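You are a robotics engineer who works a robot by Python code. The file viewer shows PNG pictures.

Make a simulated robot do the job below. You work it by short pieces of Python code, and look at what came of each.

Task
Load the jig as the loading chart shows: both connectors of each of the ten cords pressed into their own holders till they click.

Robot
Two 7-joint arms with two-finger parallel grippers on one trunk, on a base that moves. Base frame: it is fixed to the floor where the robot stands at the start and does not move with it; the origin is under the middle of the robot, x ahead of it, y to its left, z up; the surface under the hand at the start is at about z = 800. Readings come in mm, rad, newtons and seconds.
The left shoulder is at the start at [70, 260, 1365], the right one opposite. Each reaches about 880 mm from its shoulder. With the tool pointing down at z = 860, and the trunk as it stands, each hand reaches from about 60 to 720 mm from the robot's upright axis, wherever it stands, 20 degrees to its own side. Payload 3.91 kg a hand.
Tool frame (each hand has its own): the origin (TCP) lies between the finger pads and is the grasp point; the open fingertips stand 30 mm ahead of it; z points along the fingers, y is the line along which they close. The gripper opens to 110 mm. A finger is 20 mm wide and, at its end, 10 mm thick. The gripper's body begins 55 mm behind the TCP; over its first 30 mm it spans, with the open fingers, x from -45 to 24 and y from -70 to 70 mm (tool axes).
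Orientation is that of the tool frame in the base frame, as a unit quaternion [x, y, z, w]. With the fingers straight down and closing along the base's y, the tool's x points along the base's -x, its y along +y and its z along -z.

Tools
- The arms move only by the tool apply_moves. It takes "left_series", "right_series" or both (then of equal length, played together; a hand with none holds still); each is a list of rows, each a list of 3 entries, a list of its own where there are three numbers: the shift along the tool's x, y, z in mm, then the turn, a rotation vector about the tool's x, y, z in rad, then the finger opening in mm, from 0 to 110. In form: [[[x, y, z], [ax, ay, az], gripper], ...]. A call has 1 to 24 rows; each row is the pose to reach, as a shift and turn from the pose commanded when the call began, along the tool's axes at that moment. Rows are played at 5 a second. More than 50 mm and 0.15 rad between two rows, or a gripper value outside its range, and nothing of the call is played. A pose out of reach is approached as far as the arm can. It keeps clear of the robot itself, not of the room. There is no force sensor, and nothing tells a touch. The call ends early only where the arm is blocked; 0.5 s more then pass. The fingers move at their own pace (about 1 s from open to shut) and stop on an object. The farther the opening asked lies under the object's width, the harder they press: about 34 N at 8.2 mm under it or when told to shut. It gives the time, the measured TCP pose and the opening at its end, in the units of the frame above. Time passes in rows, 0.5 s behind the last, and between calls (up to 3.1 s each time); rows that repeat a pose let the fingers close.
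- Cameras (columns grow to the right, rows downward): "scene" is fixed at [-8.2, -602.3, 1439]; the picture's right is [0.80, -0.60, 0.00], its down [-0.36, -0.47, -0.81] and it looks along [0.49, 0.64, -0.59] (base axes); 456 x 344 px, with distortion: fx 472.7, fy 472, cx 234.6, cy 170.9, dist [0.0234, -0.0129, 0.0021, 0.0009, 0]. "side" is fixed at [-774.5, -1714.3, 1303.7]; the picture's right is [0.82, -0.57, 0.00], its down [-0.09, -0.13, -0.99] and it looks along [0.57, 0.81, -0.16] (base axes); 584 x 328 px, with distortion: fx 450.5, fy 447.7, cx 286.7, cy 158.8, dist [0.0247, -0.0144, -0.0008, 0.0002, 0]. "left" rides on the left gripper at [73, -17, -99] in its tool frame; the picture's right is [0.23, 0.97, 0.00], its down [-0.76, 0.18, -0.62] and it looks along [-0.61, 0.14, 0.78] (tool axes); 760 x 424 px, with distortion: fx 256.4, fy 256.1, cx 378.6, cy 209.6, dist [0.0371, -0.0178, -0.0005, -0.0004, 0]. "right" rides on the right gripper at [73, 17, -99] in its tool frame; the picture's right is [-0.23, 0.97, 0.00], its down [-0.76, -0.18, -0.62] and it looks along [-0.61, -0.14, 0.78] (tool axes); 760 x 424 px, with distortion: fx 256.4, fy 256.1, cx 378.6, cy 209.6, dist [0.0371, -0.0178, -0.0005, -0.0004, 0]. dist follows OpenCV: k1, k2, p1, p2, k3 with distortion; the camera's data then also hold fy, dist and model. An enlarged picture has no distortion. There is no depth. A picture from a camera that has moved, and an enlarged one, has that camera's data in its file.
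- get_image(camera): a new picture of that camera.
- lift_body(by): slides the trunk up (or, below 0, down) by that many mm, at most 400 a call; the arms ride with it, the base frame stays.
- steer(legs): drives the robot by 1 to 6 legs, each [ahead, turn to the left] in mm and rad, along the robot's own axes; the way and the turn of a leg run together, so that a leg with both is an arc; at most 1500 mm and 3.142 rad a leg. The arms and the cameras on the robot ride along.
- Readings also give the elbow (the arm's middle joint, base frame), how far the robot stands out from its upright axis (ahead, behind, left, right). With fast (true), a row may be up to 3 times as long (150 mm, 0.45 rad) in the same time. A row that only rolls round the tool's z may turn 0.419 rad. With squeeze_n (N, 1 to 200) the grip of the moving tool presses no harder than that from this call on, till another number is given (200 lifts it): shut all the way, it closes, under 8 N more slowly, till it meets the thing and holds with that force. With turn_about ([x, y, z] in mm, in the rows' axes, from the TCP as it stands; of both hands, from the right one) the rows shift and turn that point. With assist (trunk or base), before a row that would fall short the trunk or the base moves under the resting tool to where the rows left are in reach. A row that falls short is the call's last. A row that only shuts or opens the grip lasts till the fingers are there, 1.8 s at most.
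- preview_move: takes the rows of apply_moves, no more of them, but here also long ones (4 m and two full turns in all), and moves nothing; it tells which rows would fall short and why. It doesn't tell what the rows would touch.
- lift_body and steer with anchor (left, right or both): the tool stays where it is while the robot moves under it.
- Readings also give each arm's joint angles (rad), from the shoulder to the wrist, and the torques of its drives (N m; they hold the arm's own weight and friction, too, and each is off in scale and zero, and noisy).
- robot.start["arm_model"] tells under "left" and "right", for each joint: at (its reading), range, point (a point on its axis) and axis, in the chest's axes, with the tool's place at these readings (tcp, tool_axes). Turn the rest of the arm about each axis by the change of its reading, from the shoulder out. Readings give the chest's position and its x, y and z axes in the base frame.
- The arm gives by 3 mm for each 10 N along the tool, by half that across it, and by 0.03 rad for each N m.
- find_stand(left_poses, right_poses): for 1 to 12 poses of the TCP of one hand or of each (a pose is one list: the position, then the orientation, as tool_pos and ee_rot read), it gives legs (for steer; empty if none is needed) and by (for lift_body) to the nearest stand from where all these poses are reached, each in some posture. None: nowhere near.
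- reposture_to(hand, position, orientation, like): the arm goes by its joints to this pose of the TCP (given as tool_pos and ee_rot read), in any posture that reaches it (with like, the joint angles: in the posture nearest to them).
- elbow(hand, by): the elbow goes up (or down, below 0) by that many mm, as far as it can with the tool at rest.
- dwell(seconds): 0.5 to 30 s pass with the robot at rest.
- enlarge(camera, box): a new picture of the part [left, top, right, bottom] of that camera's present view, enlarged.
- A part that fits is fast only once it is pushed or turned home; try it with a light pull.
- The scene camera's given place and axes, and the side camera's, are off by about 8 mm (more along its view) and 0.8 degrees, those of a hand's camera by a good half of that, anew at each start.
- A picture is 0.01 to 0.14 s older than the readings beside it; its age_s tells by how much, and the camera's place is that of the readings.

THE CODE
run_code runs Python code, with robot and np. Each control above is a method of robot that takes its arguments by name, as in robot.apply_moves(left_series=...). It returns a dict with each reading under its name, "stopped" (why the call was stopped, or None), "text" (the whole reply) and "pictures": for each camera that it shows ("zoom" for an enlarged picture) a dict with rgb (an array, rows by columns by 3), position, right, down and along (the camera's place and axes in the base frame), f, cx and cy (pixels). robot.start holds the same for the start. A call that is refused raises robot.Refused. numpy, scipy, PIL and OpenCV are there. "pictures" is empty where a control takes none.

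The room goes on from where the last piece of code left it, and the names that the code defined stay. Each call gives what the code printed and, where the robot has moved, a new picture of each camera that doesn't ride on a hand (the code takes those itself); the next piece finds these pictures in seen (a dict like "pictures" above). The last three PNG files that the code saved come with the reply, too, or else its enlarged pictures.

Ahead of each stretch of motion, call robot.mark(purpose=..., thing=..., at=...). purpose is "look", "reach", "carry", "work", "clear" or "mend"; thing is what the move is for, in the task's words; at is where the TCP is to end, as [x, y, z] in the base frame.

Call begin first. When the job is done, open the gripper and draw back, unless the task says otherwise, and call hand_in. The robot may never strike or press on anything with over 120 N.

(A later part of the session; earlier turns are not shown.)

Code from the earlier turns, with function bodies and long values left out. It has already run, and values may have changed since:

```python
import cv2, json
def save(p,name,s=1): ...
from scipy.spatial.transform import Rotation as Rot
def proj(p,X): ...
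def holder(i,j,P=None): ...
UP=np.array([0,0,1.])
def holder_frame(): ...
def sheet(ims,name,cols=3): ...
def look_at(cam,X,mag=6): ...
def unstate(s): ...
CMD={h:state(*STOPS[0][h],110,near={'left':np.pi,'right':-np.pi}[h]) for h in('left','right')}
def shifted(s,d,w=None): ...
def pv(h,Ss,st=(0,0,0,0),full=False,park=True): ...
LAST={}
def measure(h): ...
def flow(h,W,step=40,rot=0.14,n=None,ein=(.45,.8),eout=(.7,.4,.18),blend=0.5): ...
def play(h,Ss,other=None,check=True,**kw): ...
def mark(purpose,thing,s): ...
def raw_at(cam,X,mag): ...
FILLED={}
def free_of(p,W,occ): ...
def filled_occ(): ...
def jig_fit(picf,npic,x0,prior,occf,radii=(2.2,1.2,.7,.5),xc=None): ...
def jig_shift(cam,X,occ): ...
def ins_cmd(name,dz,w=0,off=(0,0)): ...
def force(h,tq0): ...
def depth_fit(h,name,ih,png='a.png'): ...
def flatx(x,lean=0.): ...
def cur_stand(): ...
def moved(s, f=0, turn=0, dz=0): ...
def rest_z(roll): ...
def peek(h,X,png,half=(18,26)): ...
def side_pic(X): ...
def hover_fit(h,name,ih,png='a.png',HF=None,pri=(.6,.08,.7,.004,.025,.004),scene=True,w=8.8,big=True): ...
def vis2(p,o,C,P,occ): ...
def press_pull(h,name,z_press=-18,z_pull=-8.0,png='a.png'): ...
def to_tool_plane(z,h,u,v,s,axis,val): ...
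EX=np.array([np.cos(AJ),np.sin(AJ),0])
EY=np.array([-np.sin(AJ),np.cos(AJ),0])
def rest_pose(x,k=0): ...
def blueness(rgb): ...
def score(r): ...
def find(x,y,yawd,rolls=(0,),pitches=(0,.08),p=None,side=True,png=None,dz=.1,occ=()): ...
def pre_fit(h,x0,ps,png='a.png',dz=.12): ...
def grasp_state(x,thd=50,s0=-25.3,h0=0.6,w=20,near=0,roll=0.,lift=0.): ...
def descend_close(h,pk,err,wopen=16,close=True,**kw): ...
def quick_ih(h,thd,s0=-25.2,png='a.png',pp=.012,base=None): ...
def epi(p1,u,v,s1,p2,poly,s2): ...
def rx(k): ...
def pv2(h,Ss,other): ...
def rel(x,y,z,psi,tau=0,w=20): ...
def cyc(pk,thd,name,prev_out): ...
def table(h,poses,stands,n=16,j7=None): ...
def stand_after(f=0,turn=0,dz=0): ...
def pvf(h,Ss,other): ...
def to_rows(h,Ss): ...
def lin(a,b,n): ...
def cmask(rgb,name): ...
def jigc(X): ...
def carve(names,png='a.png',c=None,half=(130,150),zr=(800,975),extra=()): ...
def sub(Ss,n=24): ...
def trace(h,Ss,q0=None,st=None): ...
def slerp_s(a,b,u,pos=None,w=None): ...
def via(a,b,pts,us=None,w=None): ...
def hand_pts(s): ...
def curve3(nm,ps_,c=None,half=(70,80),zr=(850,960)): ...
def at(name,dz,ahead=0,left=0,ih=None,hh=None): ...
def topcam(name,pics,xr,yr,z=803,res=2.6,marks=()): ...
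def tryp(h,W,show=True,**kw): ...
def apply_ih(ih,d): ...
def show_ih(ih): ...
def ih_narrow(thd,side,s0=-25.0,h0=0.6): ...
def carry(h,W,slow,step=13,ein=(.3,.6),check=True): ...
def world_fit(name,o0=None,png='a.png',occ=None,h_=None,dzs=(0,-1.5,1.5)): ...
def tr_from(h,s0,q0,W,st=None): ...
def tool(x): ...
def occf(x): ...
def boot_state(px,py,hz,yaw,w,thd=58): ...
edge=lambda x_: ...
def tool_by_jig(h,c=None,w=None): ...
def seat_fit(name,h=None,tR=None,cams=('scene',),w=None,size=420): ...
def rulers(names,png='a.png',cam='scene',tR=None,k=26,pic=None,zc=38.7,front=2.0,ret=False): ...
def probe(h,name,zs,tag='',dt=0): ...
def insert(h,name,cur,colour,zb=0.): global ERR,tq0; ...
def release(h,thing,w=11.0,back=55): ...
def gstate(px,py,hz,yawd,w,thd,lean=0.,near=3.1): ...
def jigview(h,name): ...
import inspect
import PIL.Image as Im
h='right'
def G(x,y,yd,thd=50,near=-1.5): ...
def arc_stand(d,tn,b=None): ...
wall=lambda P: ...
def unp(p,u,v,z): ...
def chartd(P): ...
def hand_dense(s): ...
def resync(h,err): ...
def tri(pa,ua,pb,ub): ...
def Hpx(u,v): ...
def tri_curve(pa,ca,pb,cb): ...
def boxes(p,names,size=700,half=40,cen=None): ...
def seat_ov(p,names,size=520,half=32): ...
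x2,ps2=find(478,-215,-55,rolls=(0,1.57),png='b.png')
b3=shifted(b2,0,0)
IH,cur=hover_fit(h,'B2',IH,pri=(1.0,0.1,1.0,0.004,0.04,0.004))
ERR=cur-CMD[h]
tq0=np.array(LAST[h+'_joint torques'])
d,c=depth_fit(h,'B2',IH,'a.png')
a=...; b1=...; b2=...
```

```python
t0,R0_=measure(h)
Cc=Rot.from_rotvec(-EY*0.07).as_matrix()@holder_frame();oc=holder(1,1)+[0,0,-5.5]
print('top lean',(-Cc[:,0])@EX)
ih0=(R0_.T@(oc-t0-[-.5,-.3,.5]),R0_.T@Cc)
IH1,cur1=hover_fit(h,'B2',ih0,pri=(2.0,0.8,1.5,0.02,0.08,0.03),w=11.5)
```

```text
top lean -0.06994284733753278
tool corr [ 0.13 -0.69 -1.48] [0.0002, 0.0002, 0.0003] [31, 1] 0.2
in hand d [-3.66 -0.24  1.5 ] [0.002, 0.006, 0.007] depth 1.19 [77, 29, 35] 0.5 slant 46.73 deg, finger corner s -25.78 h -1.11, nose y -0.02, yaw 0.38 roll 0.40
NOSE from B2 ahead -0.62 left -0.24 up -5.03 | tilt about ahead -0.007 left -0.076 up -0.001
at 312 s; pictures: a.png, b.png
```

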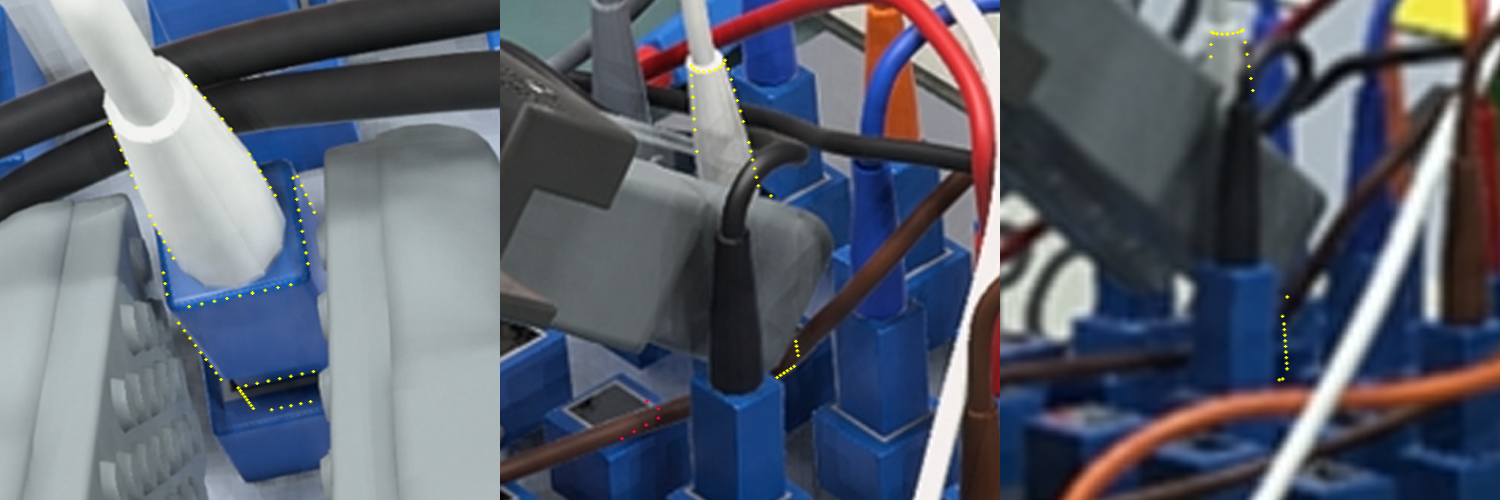

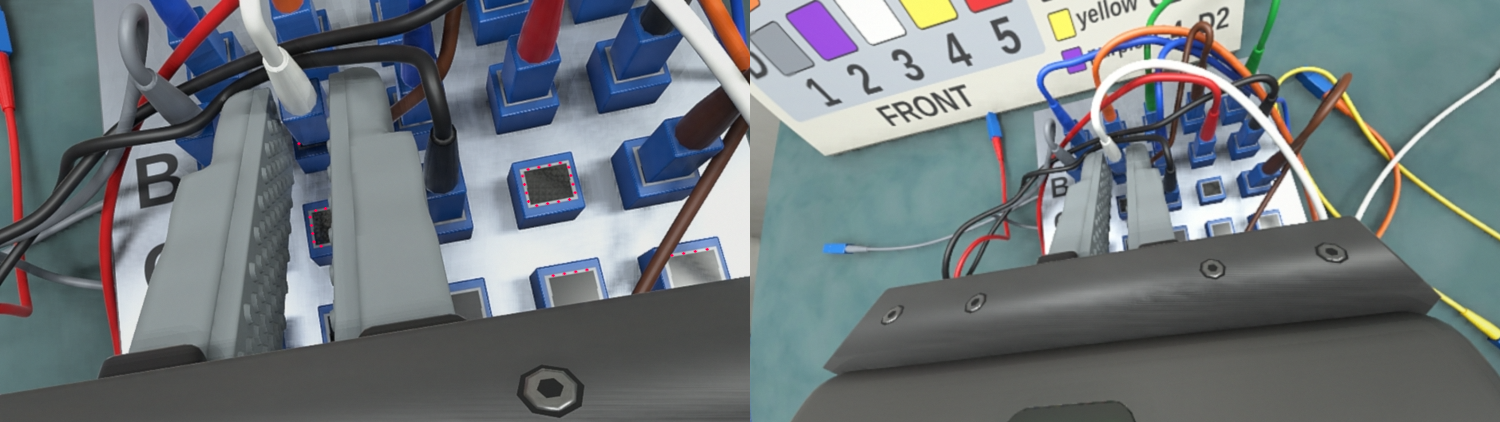

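```python
dv=-1.7*EX+0.6*UP
b2=shifted(CMD[h],dv,11.0)
r=play(h,[b2,b2],check=False)
r=play(h,[shifted(b2,0,0)],check=False)
t0,R0_=measure(h)
ih0=(IH1[0]-R0_.T@dv,IH1[1])
IH,cur=hover_fit(h,'B2',ih0,pri=(1.5,0.15,1.2,0.006,0.05,0.006))
```

```text
t=312.4 right tip [384.41  86.68 873.83] err [1.67 0.18 1.34] [-0.0029, 0.0062, -0.0005] w 10.7 q [ 1.23 -0.05 -2.17  1.07 -0.9  -0.93 -0.  ] chest 1379.1
t=313.0 right tip [384.53  87.05 873.74] err [1.8  0.55 1.25] [-0.003, 0.0064, -0.0007] w 7.5 q [ 1.23 -0.05 -2.17  1.07 -0.9  -0.93 -0.  ] chest 1379.1
tool corr [-0.76 -0.82  0.14] [0.0001, -0.0, -0.0012] [33] 0.18
in hand d [0.31 0.05 0.36] [0.004, 0.014, -0.028] depth -0.34 [52, 30, 40] 0.33 slant 45.95 deg, finger corner s -26.77 h 0.08, nose y -0.54, yaw -1.22 roll 0.16
NOSE from B2 ahead -0.50 left -0.11 up -3.64 | tilt about ahead 0.020 left -0.088 up -0.005
at 313 s; pictures: scene, side, a.png, b.png
```

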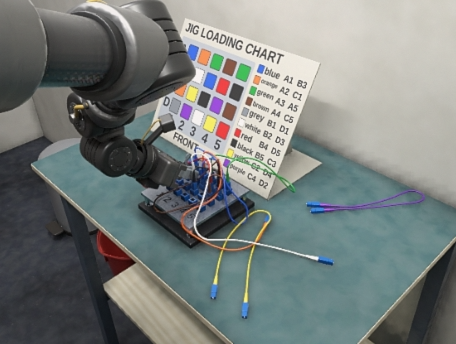

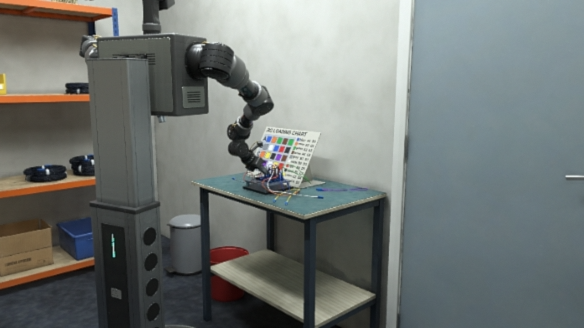

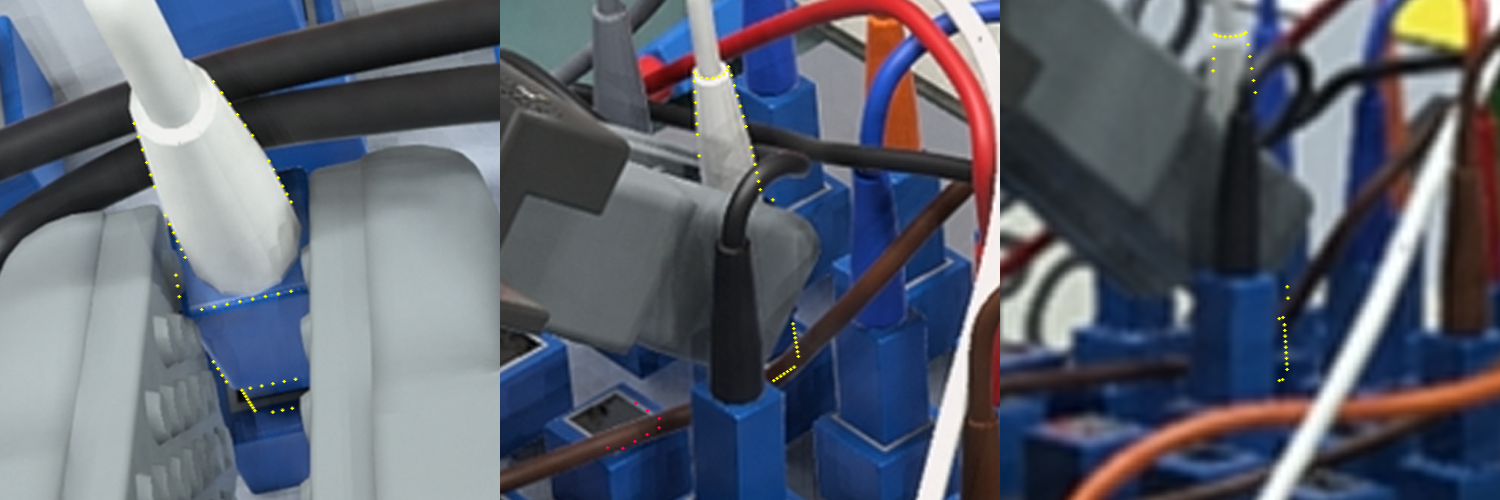

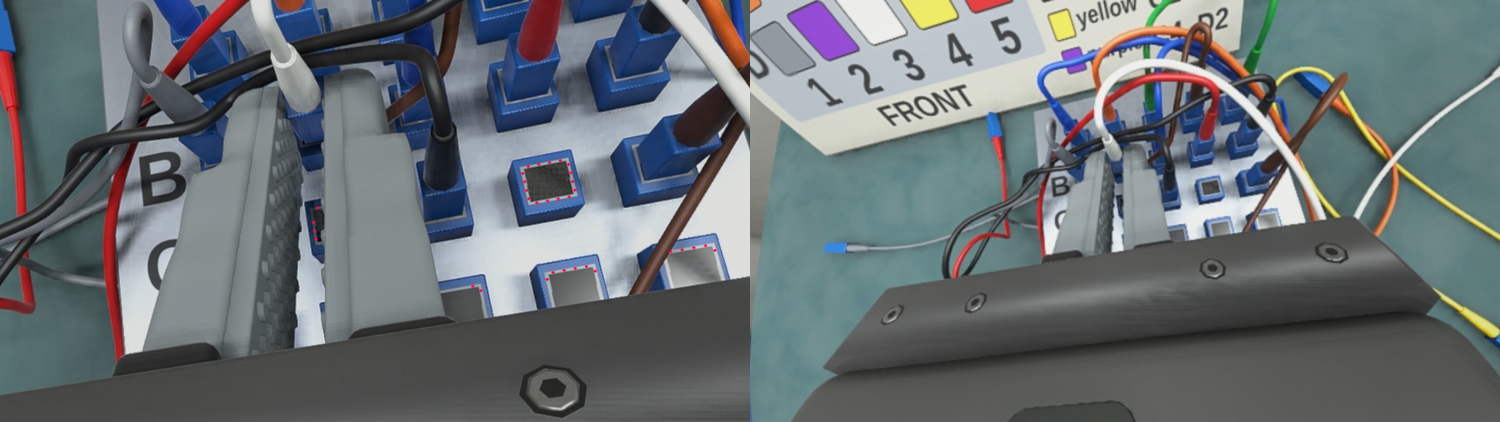

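```python
ERR=cur-CMD[h];ERR[6]=0;tq0=np.array(LAST[h+'_joint torques']);print(np.round(ERR,3))
a=CMD[h].copy();u=ins_cmd('B2',-4.2)
mark('work','white connector into B2',ins_cmd('B2',-10))
r=play(h,[a+(u-a)*.5,u]+[ins_cmd('B2',z) for z in(-7,-11,-15,-18.5,-18.5)],check=False);print('force',force(h,tq0))
d,c=depth_fit(h,'B2',IH,'a.png')
rulers(['A2','B1','B2','B3','C3'],'c.png')
```

```text
[ 0.91 -0.32  1.7  -0.    0.01 -0.    0.  ]
t=314.6 right tip [385.69  88.04 868.29] err [ 0.84  0.77 10.3 ] [-0.004, 0.0263, 0.0012] w 7.5 q [ 1.23 -0.05 -2.16  1.02 -0.88 -0.83 -0.07] chest 1379.2
force [  0.15   0.56 -15.06]
nose from B2 ahead -0.02 left 0.20 up -9.95 | tilt 0.002 -0.020 0.000 [25] 0.25 lag [-0.43  0.1   8.48]
at 315 s; pictures: scene, side, a.png, c.png
```

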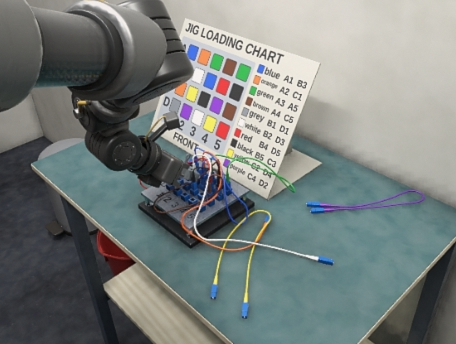

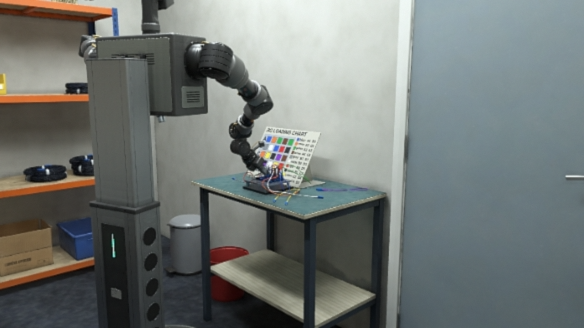

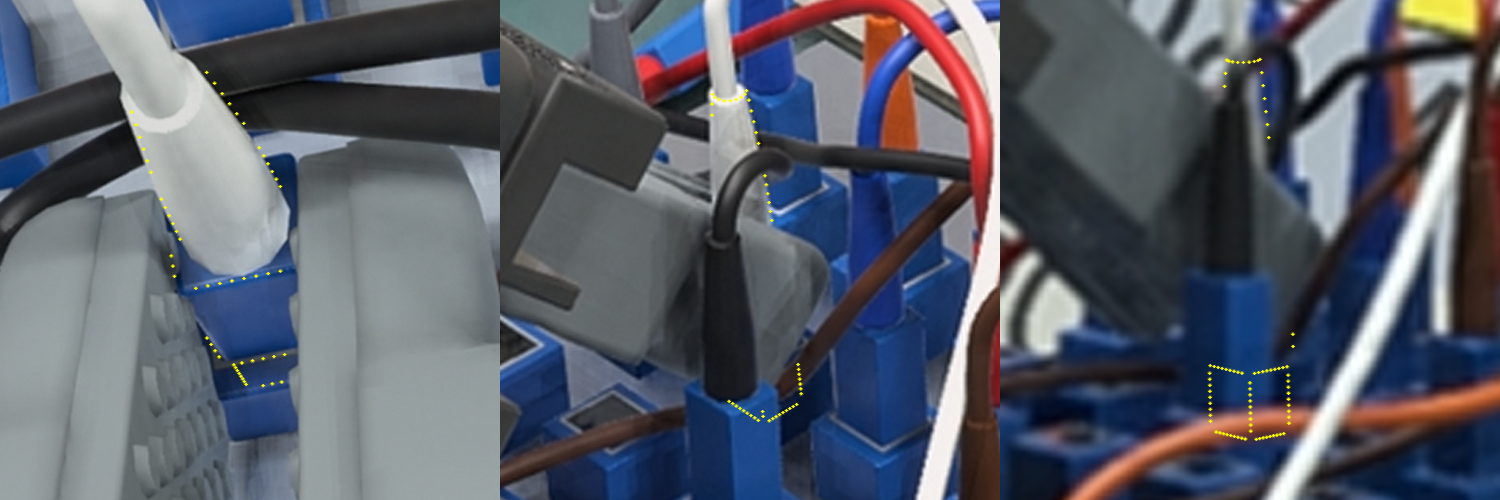

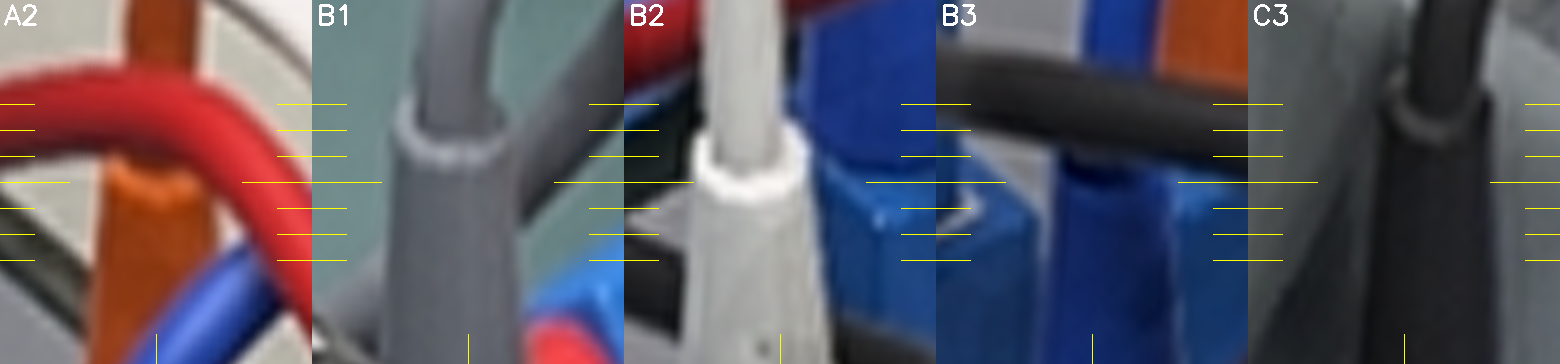

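```python
pA=look_at('scene',holder(1,1)+[0,0,38.7])
r=play(h,[ins_cmd('B2',z,off=(0.4,0)) for z in(-20.5,-22,-22)],check=False);print('force',force(h,tq0))
d,c=depth_fit(h,'B2',IH,'a.png')
im1=rulers(['B2'],pic=pA,ret=True);im2=rulers(['B2'],ret=True);Im.fromarray(np.hstack([im1[:,:312],im2[:,:312]])).save('c.png')
```

```text
t=315.3 right tip [386.43  87.88 867.67] err [ 1.17  0.56 13.18] [-0.0048, 0.0327, 0.0002] w 7.5 q [ 1.23 -0.05 -2.16  1.01 -0.88 -0.84 -0.07] chest 1379.1
force [  1.93   2.82 -22.78]
nose from B2 ahead 0.42 left 0.37 up -10.65 | tilt 0.001 -0.026 -0.001 [26, 2] 0.25 lag [-0.54  0.29 11.26]
at 315 s; pictures: scene, side, a.png, c.png
```

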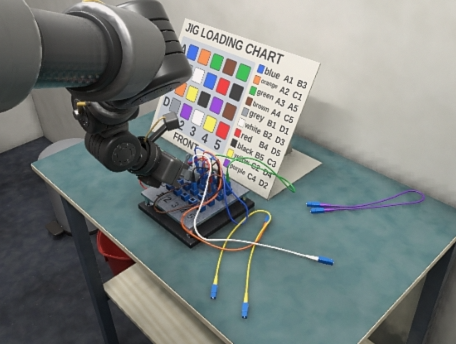

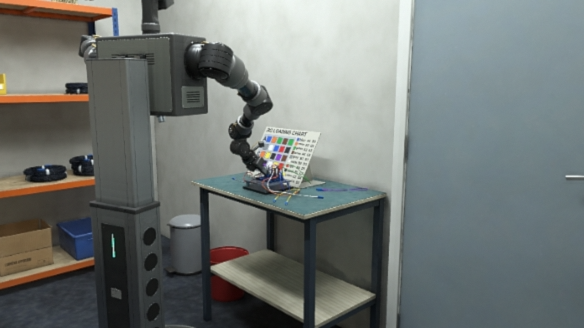

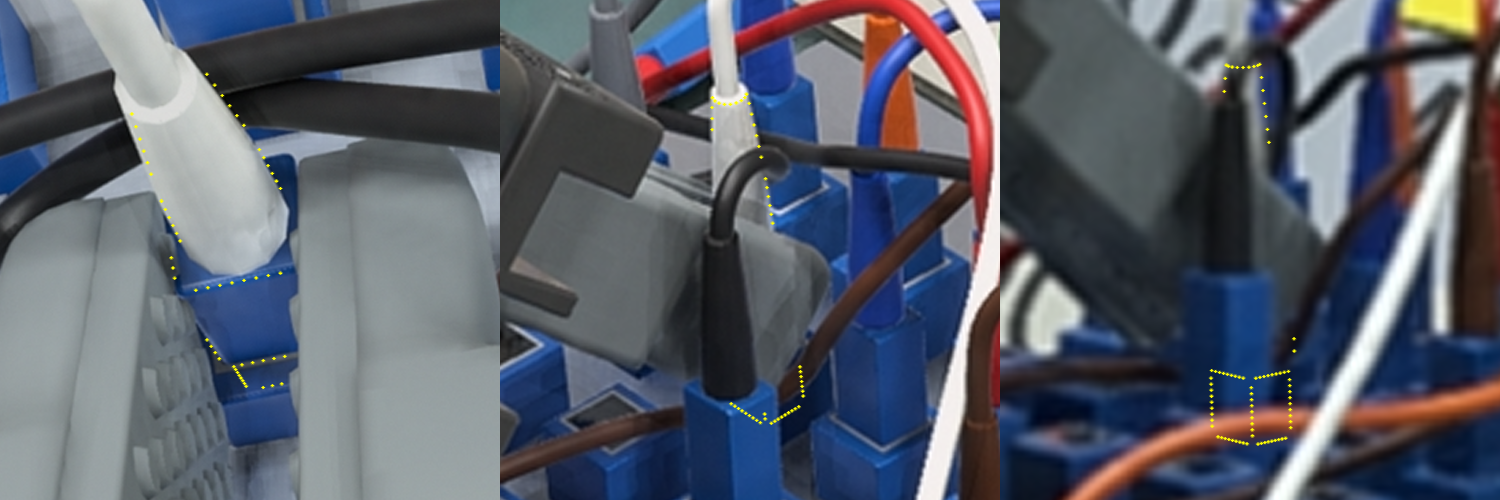

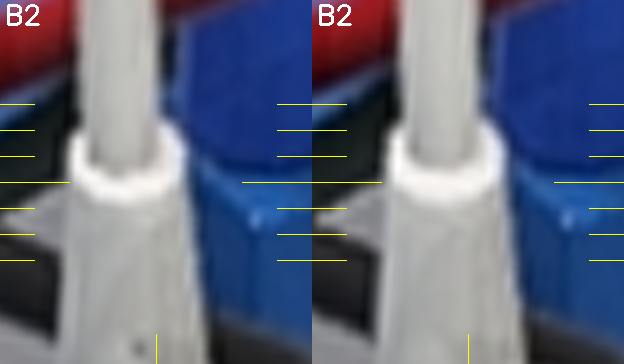

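```python
r=play(h,[ins_cmd('B2',z) for z in(-16,-11.5,-9.2,-8.3)],check=False);print('force',force(h,tq0))
d,c=depth_fit(h,'B2',IH,'a.png')
im3=rulers(['B2'],ret=True);Im.fromarray(np.hstack([im1[:,:312],im2[:,:312],im3[:,:312]])).save('c.png')
```

```text
t=316.2 right tip [386.34  87.71 868.43] err [1.48 0.44 0.23] [-0.0015, 0.0019, 0.0] w 7.5 q [ 1.24 -0.04 -2.15  1.03 -0.89 -0.82 -0.07] chest 1379.6
force [-0.96  0.19  4.73]
nose from B2 ahead 0.16 left 0.36 up -10.64 | tilt 0.001 0.004 0.001 [24, 2] 0.31 lag [ 0.21  0.36 -2.32]
at 316 s; pictures: scene, side, a.png, c.png
```

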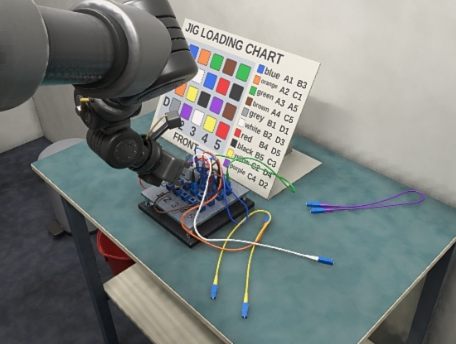

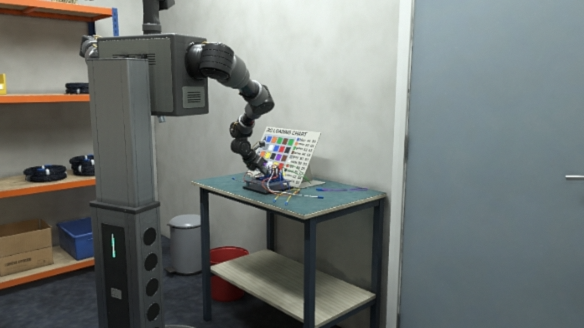

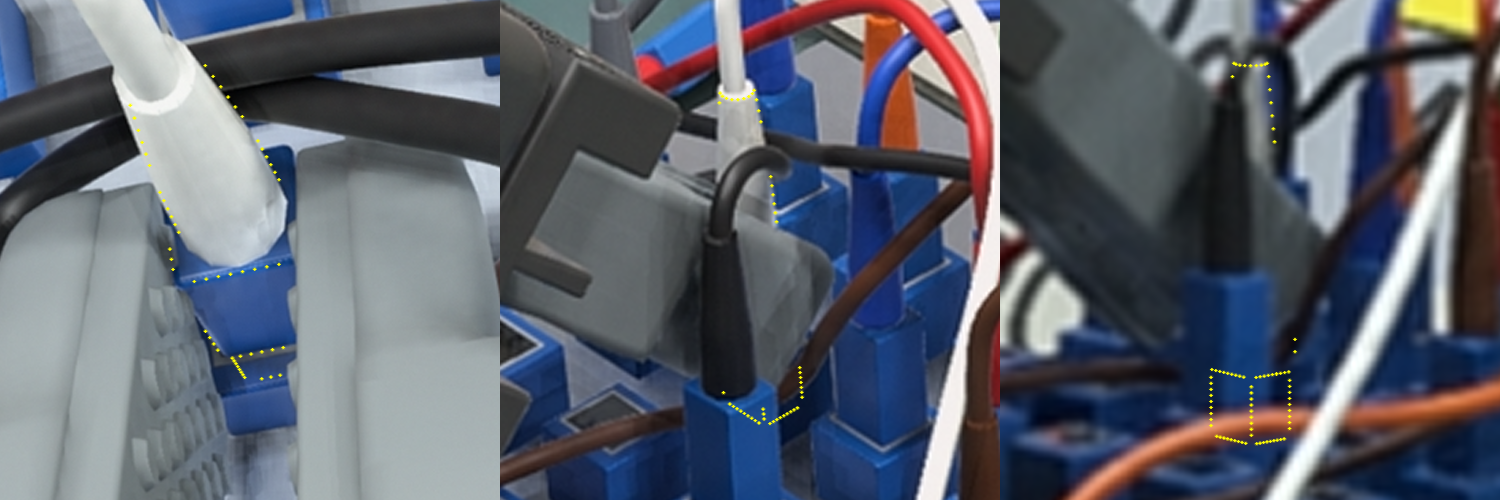

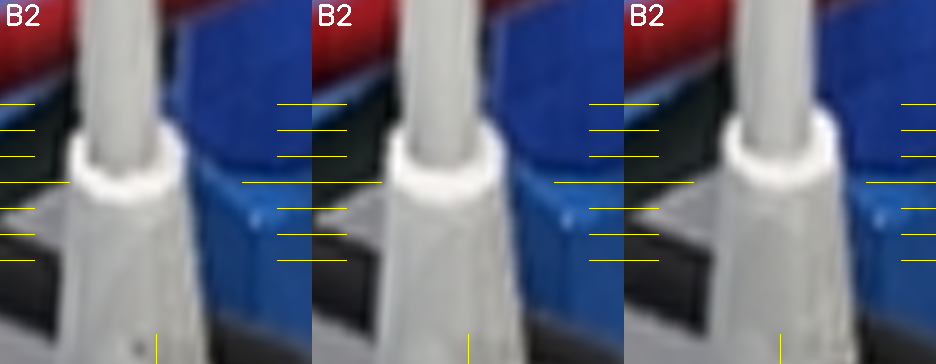

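```python
r=play(h,[ins_cmd('B2',-7.2)],check=False);print('force',force(h,tq0))
d,c=depth_fit(h,'B2',IH,'a.png')
im4=rulers(['B2'],ret=True);Im.fromarray(np.hstack([im1[:,:312],im2[:,:312],im3[:,:312],im4[:,:312]])).save('c.png')
```

```text
t=316.7 right tip [387.08  88.86 867.73] err [ 2.22  1.6  -1.56] [-0.0016, -0.0033, 0.0012] w 7.5 q [ 1.24 -0.04 -2.15  1.04 -0.9  -0.82 -0.07] chest 1379.3
force [ 0.17  0.24 11.58]
nose from B2 ahead 0.14 left 0.35 up -10.53 | tilt 0.002 0.010 0.002 [26, 3] 0.28 lag [ 0.3   0.35 -3.3 ]
at 317 s; pictures: scene, side, a.png, c.png
```

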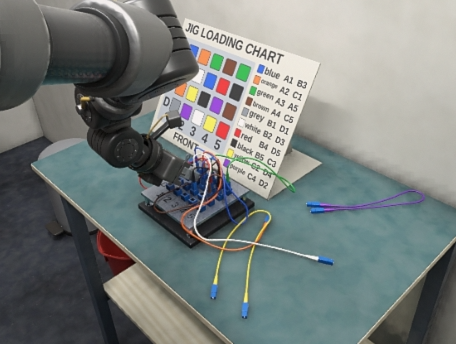

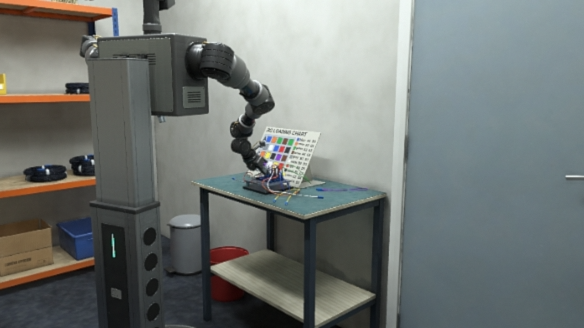

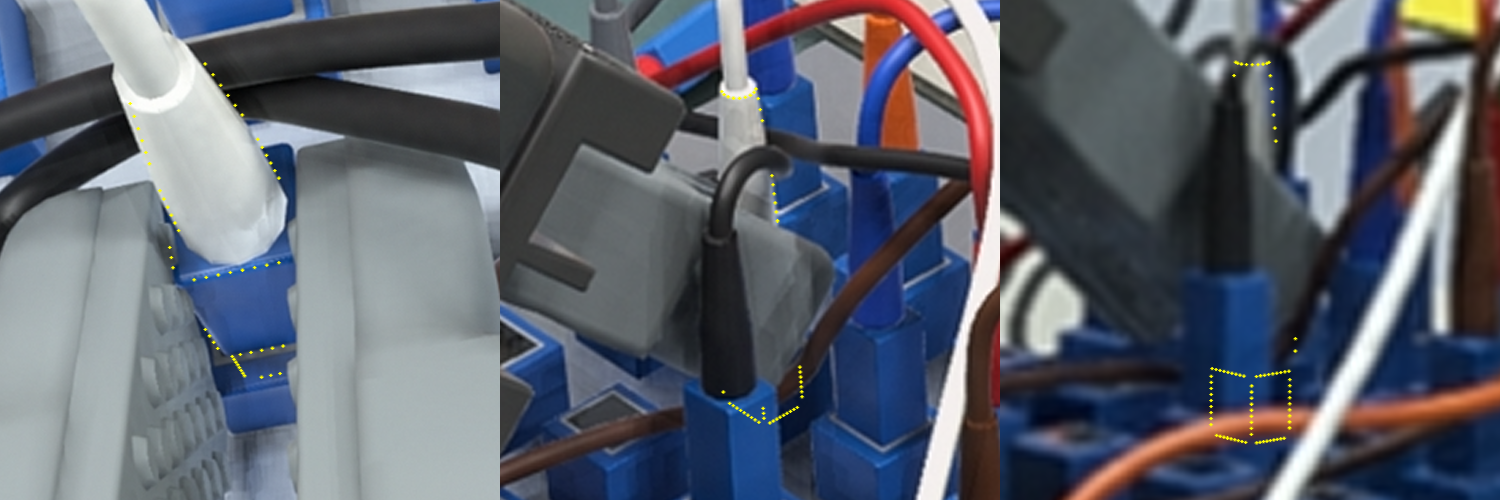

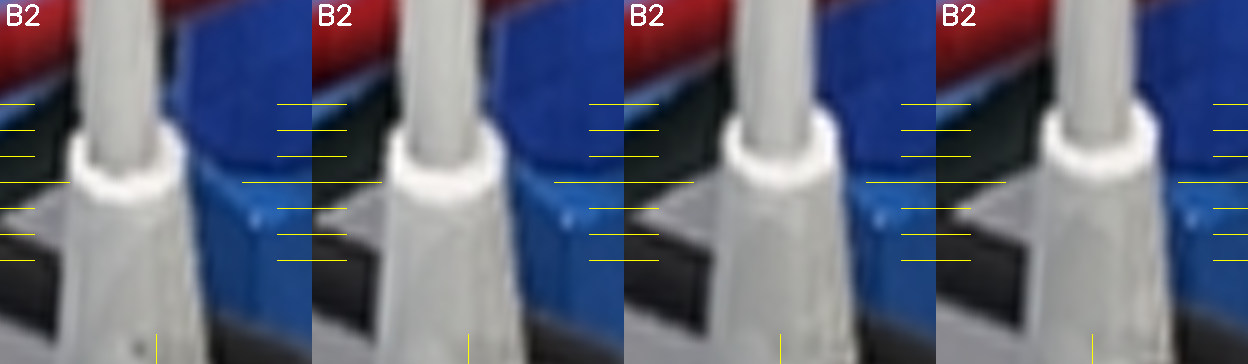

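```python
FILLED['B2']='white'
IHB2=IH
def chk(Ps,stands,n=24):
    for st in stands:
        m,Q=table(h,list(Ps.values()),[st],n=n);print(np.round(st,2),' '.join('%s %5.2f'%(k,v) for k,v in zip(Ps,m[0])));print(np.round(Q[0],2))
Ps={}
for th in(50,56):
    ih=ih_narrow(th,-1,-25.0 if th==50 else -27)
    Ps['pk%d'%th]=grasp_state(x2,thd=th,s0=-25,near=2.1);Ps['D3r%d'%th]=at('D3',-18,ih=ih);Ps['D3up%d'%th]=at('D3',50,0,-30,ih=ih)
print({k:np.round(v[:6],2).tolist() for k,v in Ps.items()})
chk(Ps,[stand_after(0),stand_after(100)])
```

```text
{'pk50': [472.43, -203.41, 806.86, 2.16, -0.67, 0.0], 'D3r50': [344.63, 53.74, 856.55, 1.7, 0.87, 0.0], 'D3up50': [348.5, 24.0, 924.55, 1.7, 0.87, 0.0], 'pk56': [472.77, -203.92, 806.01, 2.16, -0.57, 0.0], 'D3r56': [344.52, 54.57, 857.92, 1.7, 0.98, 0.0], 'D3up56': [348.4, 24.82, 925.92, 1.7, 0.98, 0.0]}
[-254.8  -120.3     0.48 1379.3 ] pk50  0.04 D3r50  0.74 D3up50  0.85 pk56  0.29 D3r56  0.80 D3up56  0.75
[[ 0.94  0.24 -1.23  0.45 -0.94 -1.05  2.96]
 [ 1.05  0.52 -1.82  1.12 -0.2   0.32 -2.14]
 [ 1.11  0.69 -1.71  1.38 -0.34  0.23 -2.15]
 [ 1.11  0.11 -2.28  0.38 -1.07 -0.08 -2.67]
 [ 0.97  0.53 -1.73  1.07 -0.15  0.41 -2.2 ]
 [ 1.11  0.69 -1.82  1.35 -0.15  0.33 -2.11]]
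[-166.33  -73.68    0.48 1379.3 ] pk50  0.24 D3r50  0.77 D3up50  0.76 pk56  0.28 D3r56  0.75 D3up56  0.78
[[ 1.2   0.29 -2.29  1.12 -1.23 -0.43 -2.16]
 [ 0.93  0.71 -1.75  1.53 -0.18  0.05 -2.23]
 [ 1.04  0.86 -1.76  1.75 -0.25  0.   -2.16]
 [ 1.2   0.39 -2.18  1.18 -1.18 -0.46 -2.26]
 [ 0.89  0.71 -1.77  1.48 -0.05  0.16 -2.25]
 [ 1.    0.87 -1.79  1.72 -0.12  0.1  -2.2 ]]
at 317 s; pictures: none, as the robot has not moved
```

```python
pS=look_at('scene',[400,-90,830],3);pD=look_at('side',[400,-90,830],6)
pk=grasp_state(x2,thd=55,s0=-26.3,near=2.1)
def mark_pts(p,P,k=2):
    im=cv2.resize(p['rgb'],None,fx=k,fy=k,interpolation=cv2.INTER_CUBIC)
    for u,v in proj(p,P)*k: cv2.circle(im,(int(u),int(v)),3,(255,0,255),-1)
    return im
HP=hand_pts(pk);print(np.round(HP))
Im.fromarray(mark_pts(pS,HP)).save('a.png');Im.fromarray(mark_pts(pD,HP)).save('b.png')
```

```text
[[ 408. -234.  902.]
 [ 399. -220.  927.]
 [ 525. -156.  902.]
 [ 516. -142.  927.]
 [ 377. -186.  864.]
 [ 367. -172.  889.]
 [ 493. -108.  864.]
 [ 484.  -94.  889.]
 [ 378. -134.  871.]
 [ 366. -116.  905.]
 [ 444.  -90.  871.]
 [ 432.  -71.  905.]
 [ 359. -106.  849.]
 [ 347.  -88.  883.]
 [ 426.  -62.  849.]
 [ 413.  -43.  883.]
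 [ 460. -221.  812.]
 [ 493. -199.  812.]
 [ 451. -207.  801.]
 [ 484. -185.  801.]]
at 317 s; pictures: a.png, b.png
```

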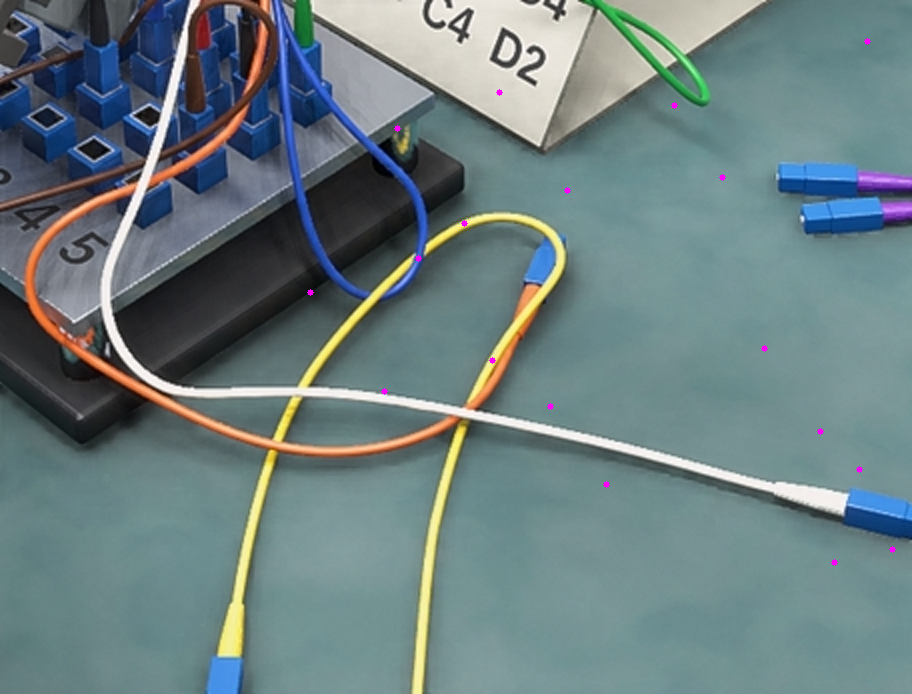

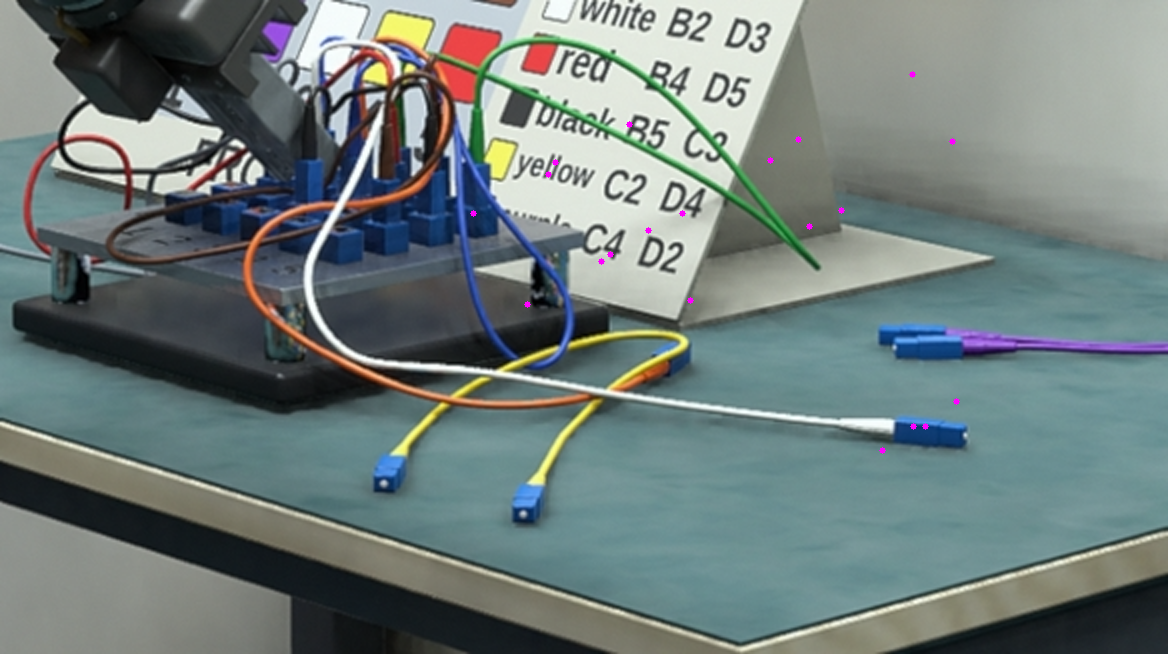

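```python
a=shifted(CMD[h],[0,0,-3.2],10.6);z=unstate(a)[1][:,2]
pk=grasp_state(x2,thd=52,s0=-26.0,near=2.1);hv=shifted(pk,[0,0,20])
a0=CMD[h].copy();CMD[h]=a
o1=shifted(a,-42*z+[0,0,2]);o2=shifted(a,-80*z+[0,0,22])
W=[o1,o2,np.array([345,-20,1000,0.75,0.35,0,20]),np.array([430,-170,930,1.85,-0.42,0,20]),shifted(hv,[-4,4,25]),hv]
Ss=flow(h,W,ein=(.25,.45,.7));T=trace(h,Ss);print(np.round(np.c_[np.array(Ss)[:,:5],T][::2],2));CMD[h]=a0
print(pv(h,sub(Ss),park=False))
print([round(chartd(hand_dense(s))) for s in Ss])
```

```text
[[ 378.16   86.53  873.15    0.13    0.8     1.24   -0.03   -2.13    1.08   -0.94   -0.85   -0.04    0.  ]
 [ 349.81   83.38  907.74    0.13    0.8     1.28   -0.01   -2.03    1.25   -1.17   -0.93    0.13    0.  ]
 [ 333.48   55.33  956.43    0.29    0.68    1.39    0.17   -1.96    1.6    -1.23   -0.87    0.09    0.  ]
 [ 338.82   19.03  977.44    0.51    0.52    1.49    0.38   -1.96    1.76   -1.04   -0.66   -0.29    0.  ]
 [ 349.2   -15.06  984.38    0.73    0.36    1.54    0.51   -1.96    1.74   -0.96   -0.39   -0.65    0.  ]
 [ 362.83  -47.46  981.39    0.96    0.2     1.58    0.53   -2.      1.62   -0.97   -0.13   -0.97    0.  ]
 [ 378.56  -78.78  971.94    1.18    0.05    1.6     0.48   -2.09    1.45   -1.03    0.07   -1.28    0.  ]
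 [ 395.73 -109.33  957.99    1.41   -0.11    1.61    0.39   -2.21    1.28   -1.09    0.2    -1.57    0.  ]
 [ 413.76 -139.11  940.63    1.63   -0.27    1.58    0.29   -2.35    1.14   -1.12    0.25   -1.82    0.  ]
 [ 433.26 -167.45  917.11    1.85   -0.42    1.53    0.2    -2.49    1.05   -1.11    0.21   -2.01    0.  ]
 [ 457.8  -191.08  872.04    2.08   -0.58    1.38    0.13   -2.57    0.88   -1.09    0.08   -2.22    0.  ]
 [ 470.9  -201.66  833.43    2.16   -0.64    1.24    0.09   -2.57    0.65   -1.06    0.02   -2.37    0.  ]]
ok
[131, 148, 173, 203, 211, 215, 216, 214, 210, 206, 201, 196, 192, 183, 175, 169, 162, 155, 149, 142, 132, 125, 119, 116]
at 317 s; pictures: scene, side
```

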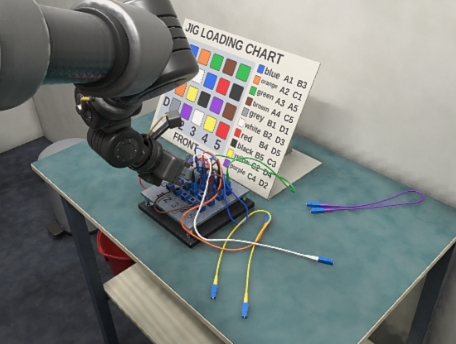

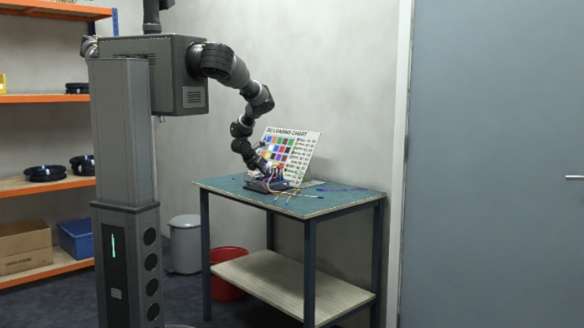

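```python
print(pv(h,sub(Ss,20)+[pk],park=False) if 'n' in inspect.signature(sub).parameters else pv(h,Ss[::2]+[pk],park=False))
mark('clear','white connector in B2',o2)
r=play(h,[shifted(a,0,0),a],check=False)
mark('reach','white connector for D3',pk)
r=play(h,flow(h,W,ein=(.25,.45,.7)))
GW=7.6
x2b,ps2=x2,ps2
x,err=pre_fit(h,x2,ps2)
rulers(['B1','B2','B3','B5','C3'],'b.png')
save(look_at('scene',[380,70,870],4),'c.png',2)
```

```text
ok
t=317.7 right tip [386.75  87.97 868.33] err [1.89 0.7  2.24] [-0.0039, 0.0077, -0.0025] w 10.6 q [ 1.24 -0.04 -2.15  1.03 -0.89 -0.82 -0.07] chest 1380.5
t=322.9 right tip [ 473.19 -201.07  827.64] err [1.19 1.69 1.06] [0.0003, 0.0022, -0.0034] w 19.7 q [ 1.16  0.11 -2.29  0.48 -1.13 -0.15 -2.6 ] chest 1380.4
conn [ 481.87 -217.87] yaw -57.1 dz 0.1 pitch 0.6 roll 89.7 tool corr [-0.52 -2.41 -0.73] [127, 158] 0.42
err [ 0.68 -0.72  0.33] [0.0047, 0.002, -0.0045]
at 323 s; pictures: scene, side, a.png, b.png, c.png
```

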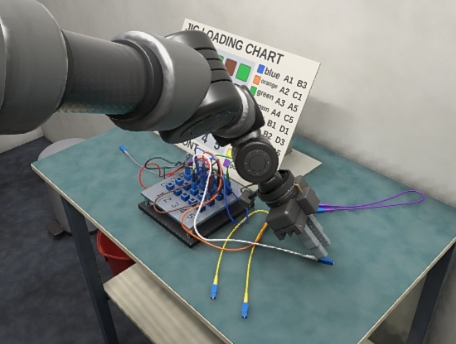

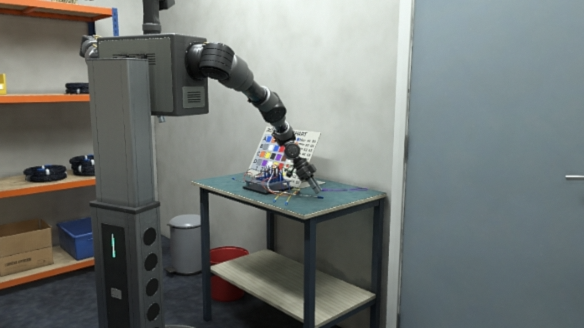

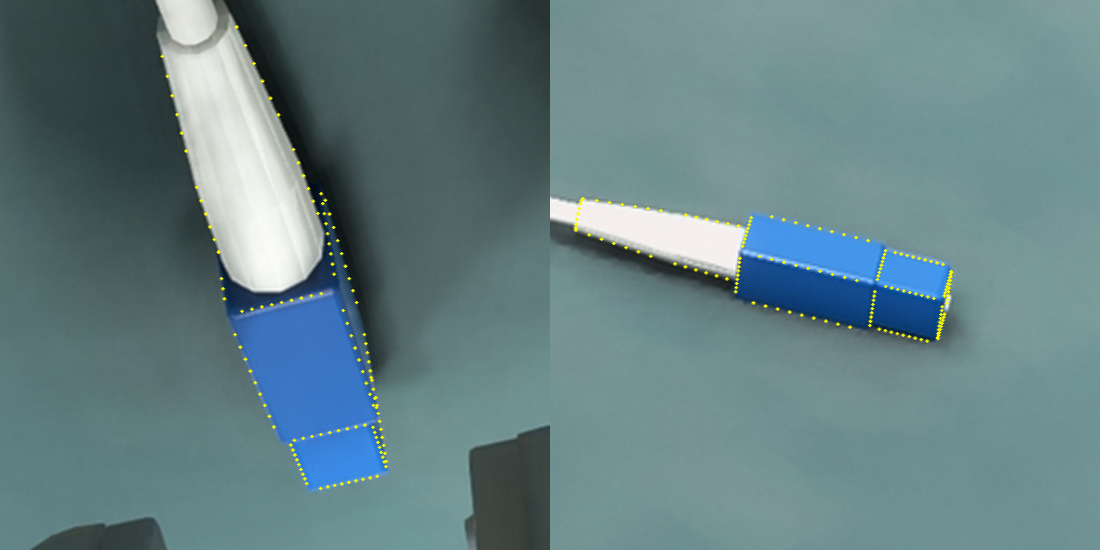

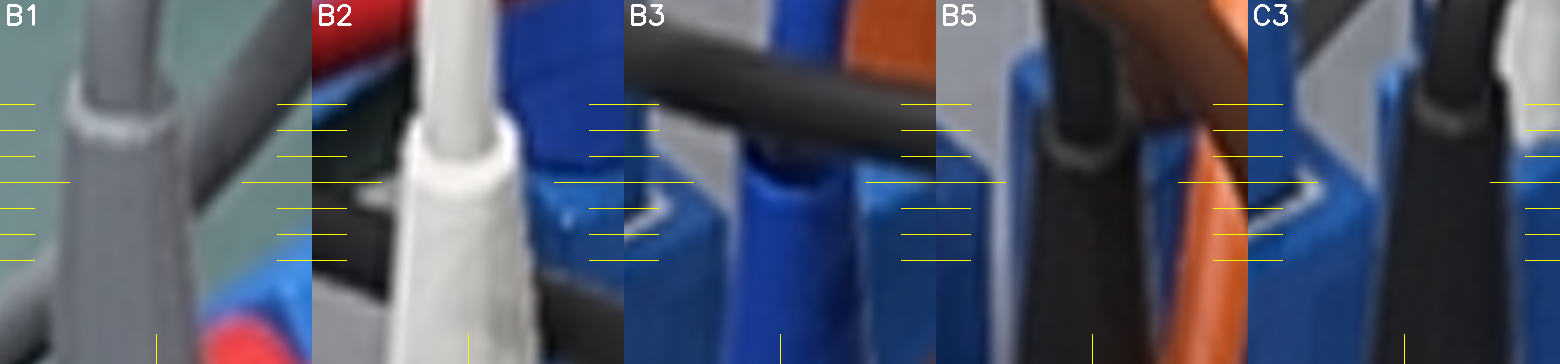

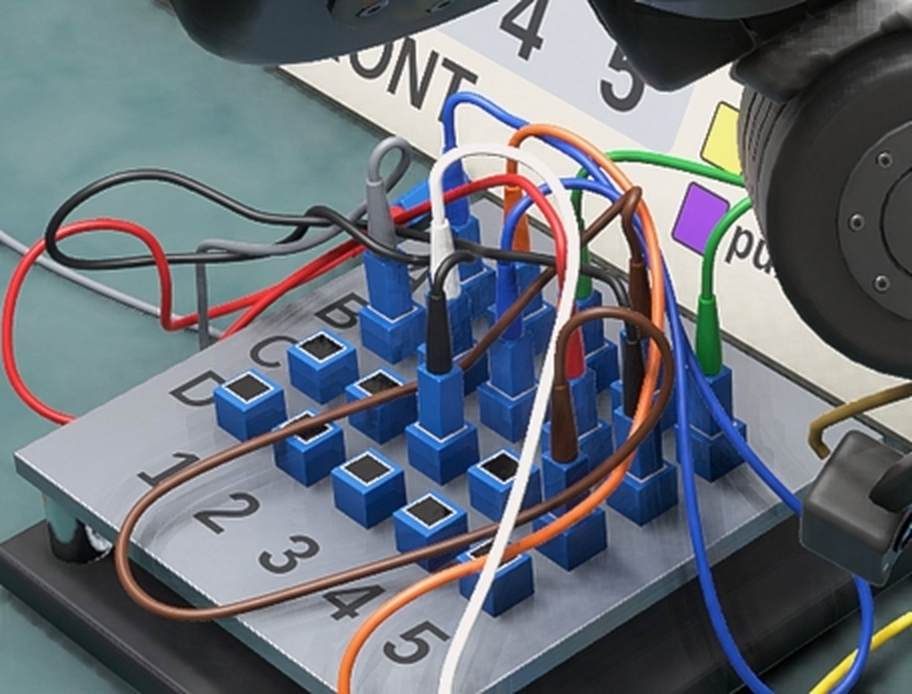

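```python
pS=look_at('scene',holder(1.5,1.0)+[0,0,20],6);pD=look_at('side',holder(1.5,1.0)+[0,0,20],6)
sheet(seat_ov(pS,['B1','C3','B2'],half=28)+seat_ov(pD,['B1','C3','B2'],half=28),'a.png',cols=3)
rulers(['B1','B2','B3','B5','C3'],'b.png',cam='side')
```

```text
at 323 s; pictures: a.png, b.png
```

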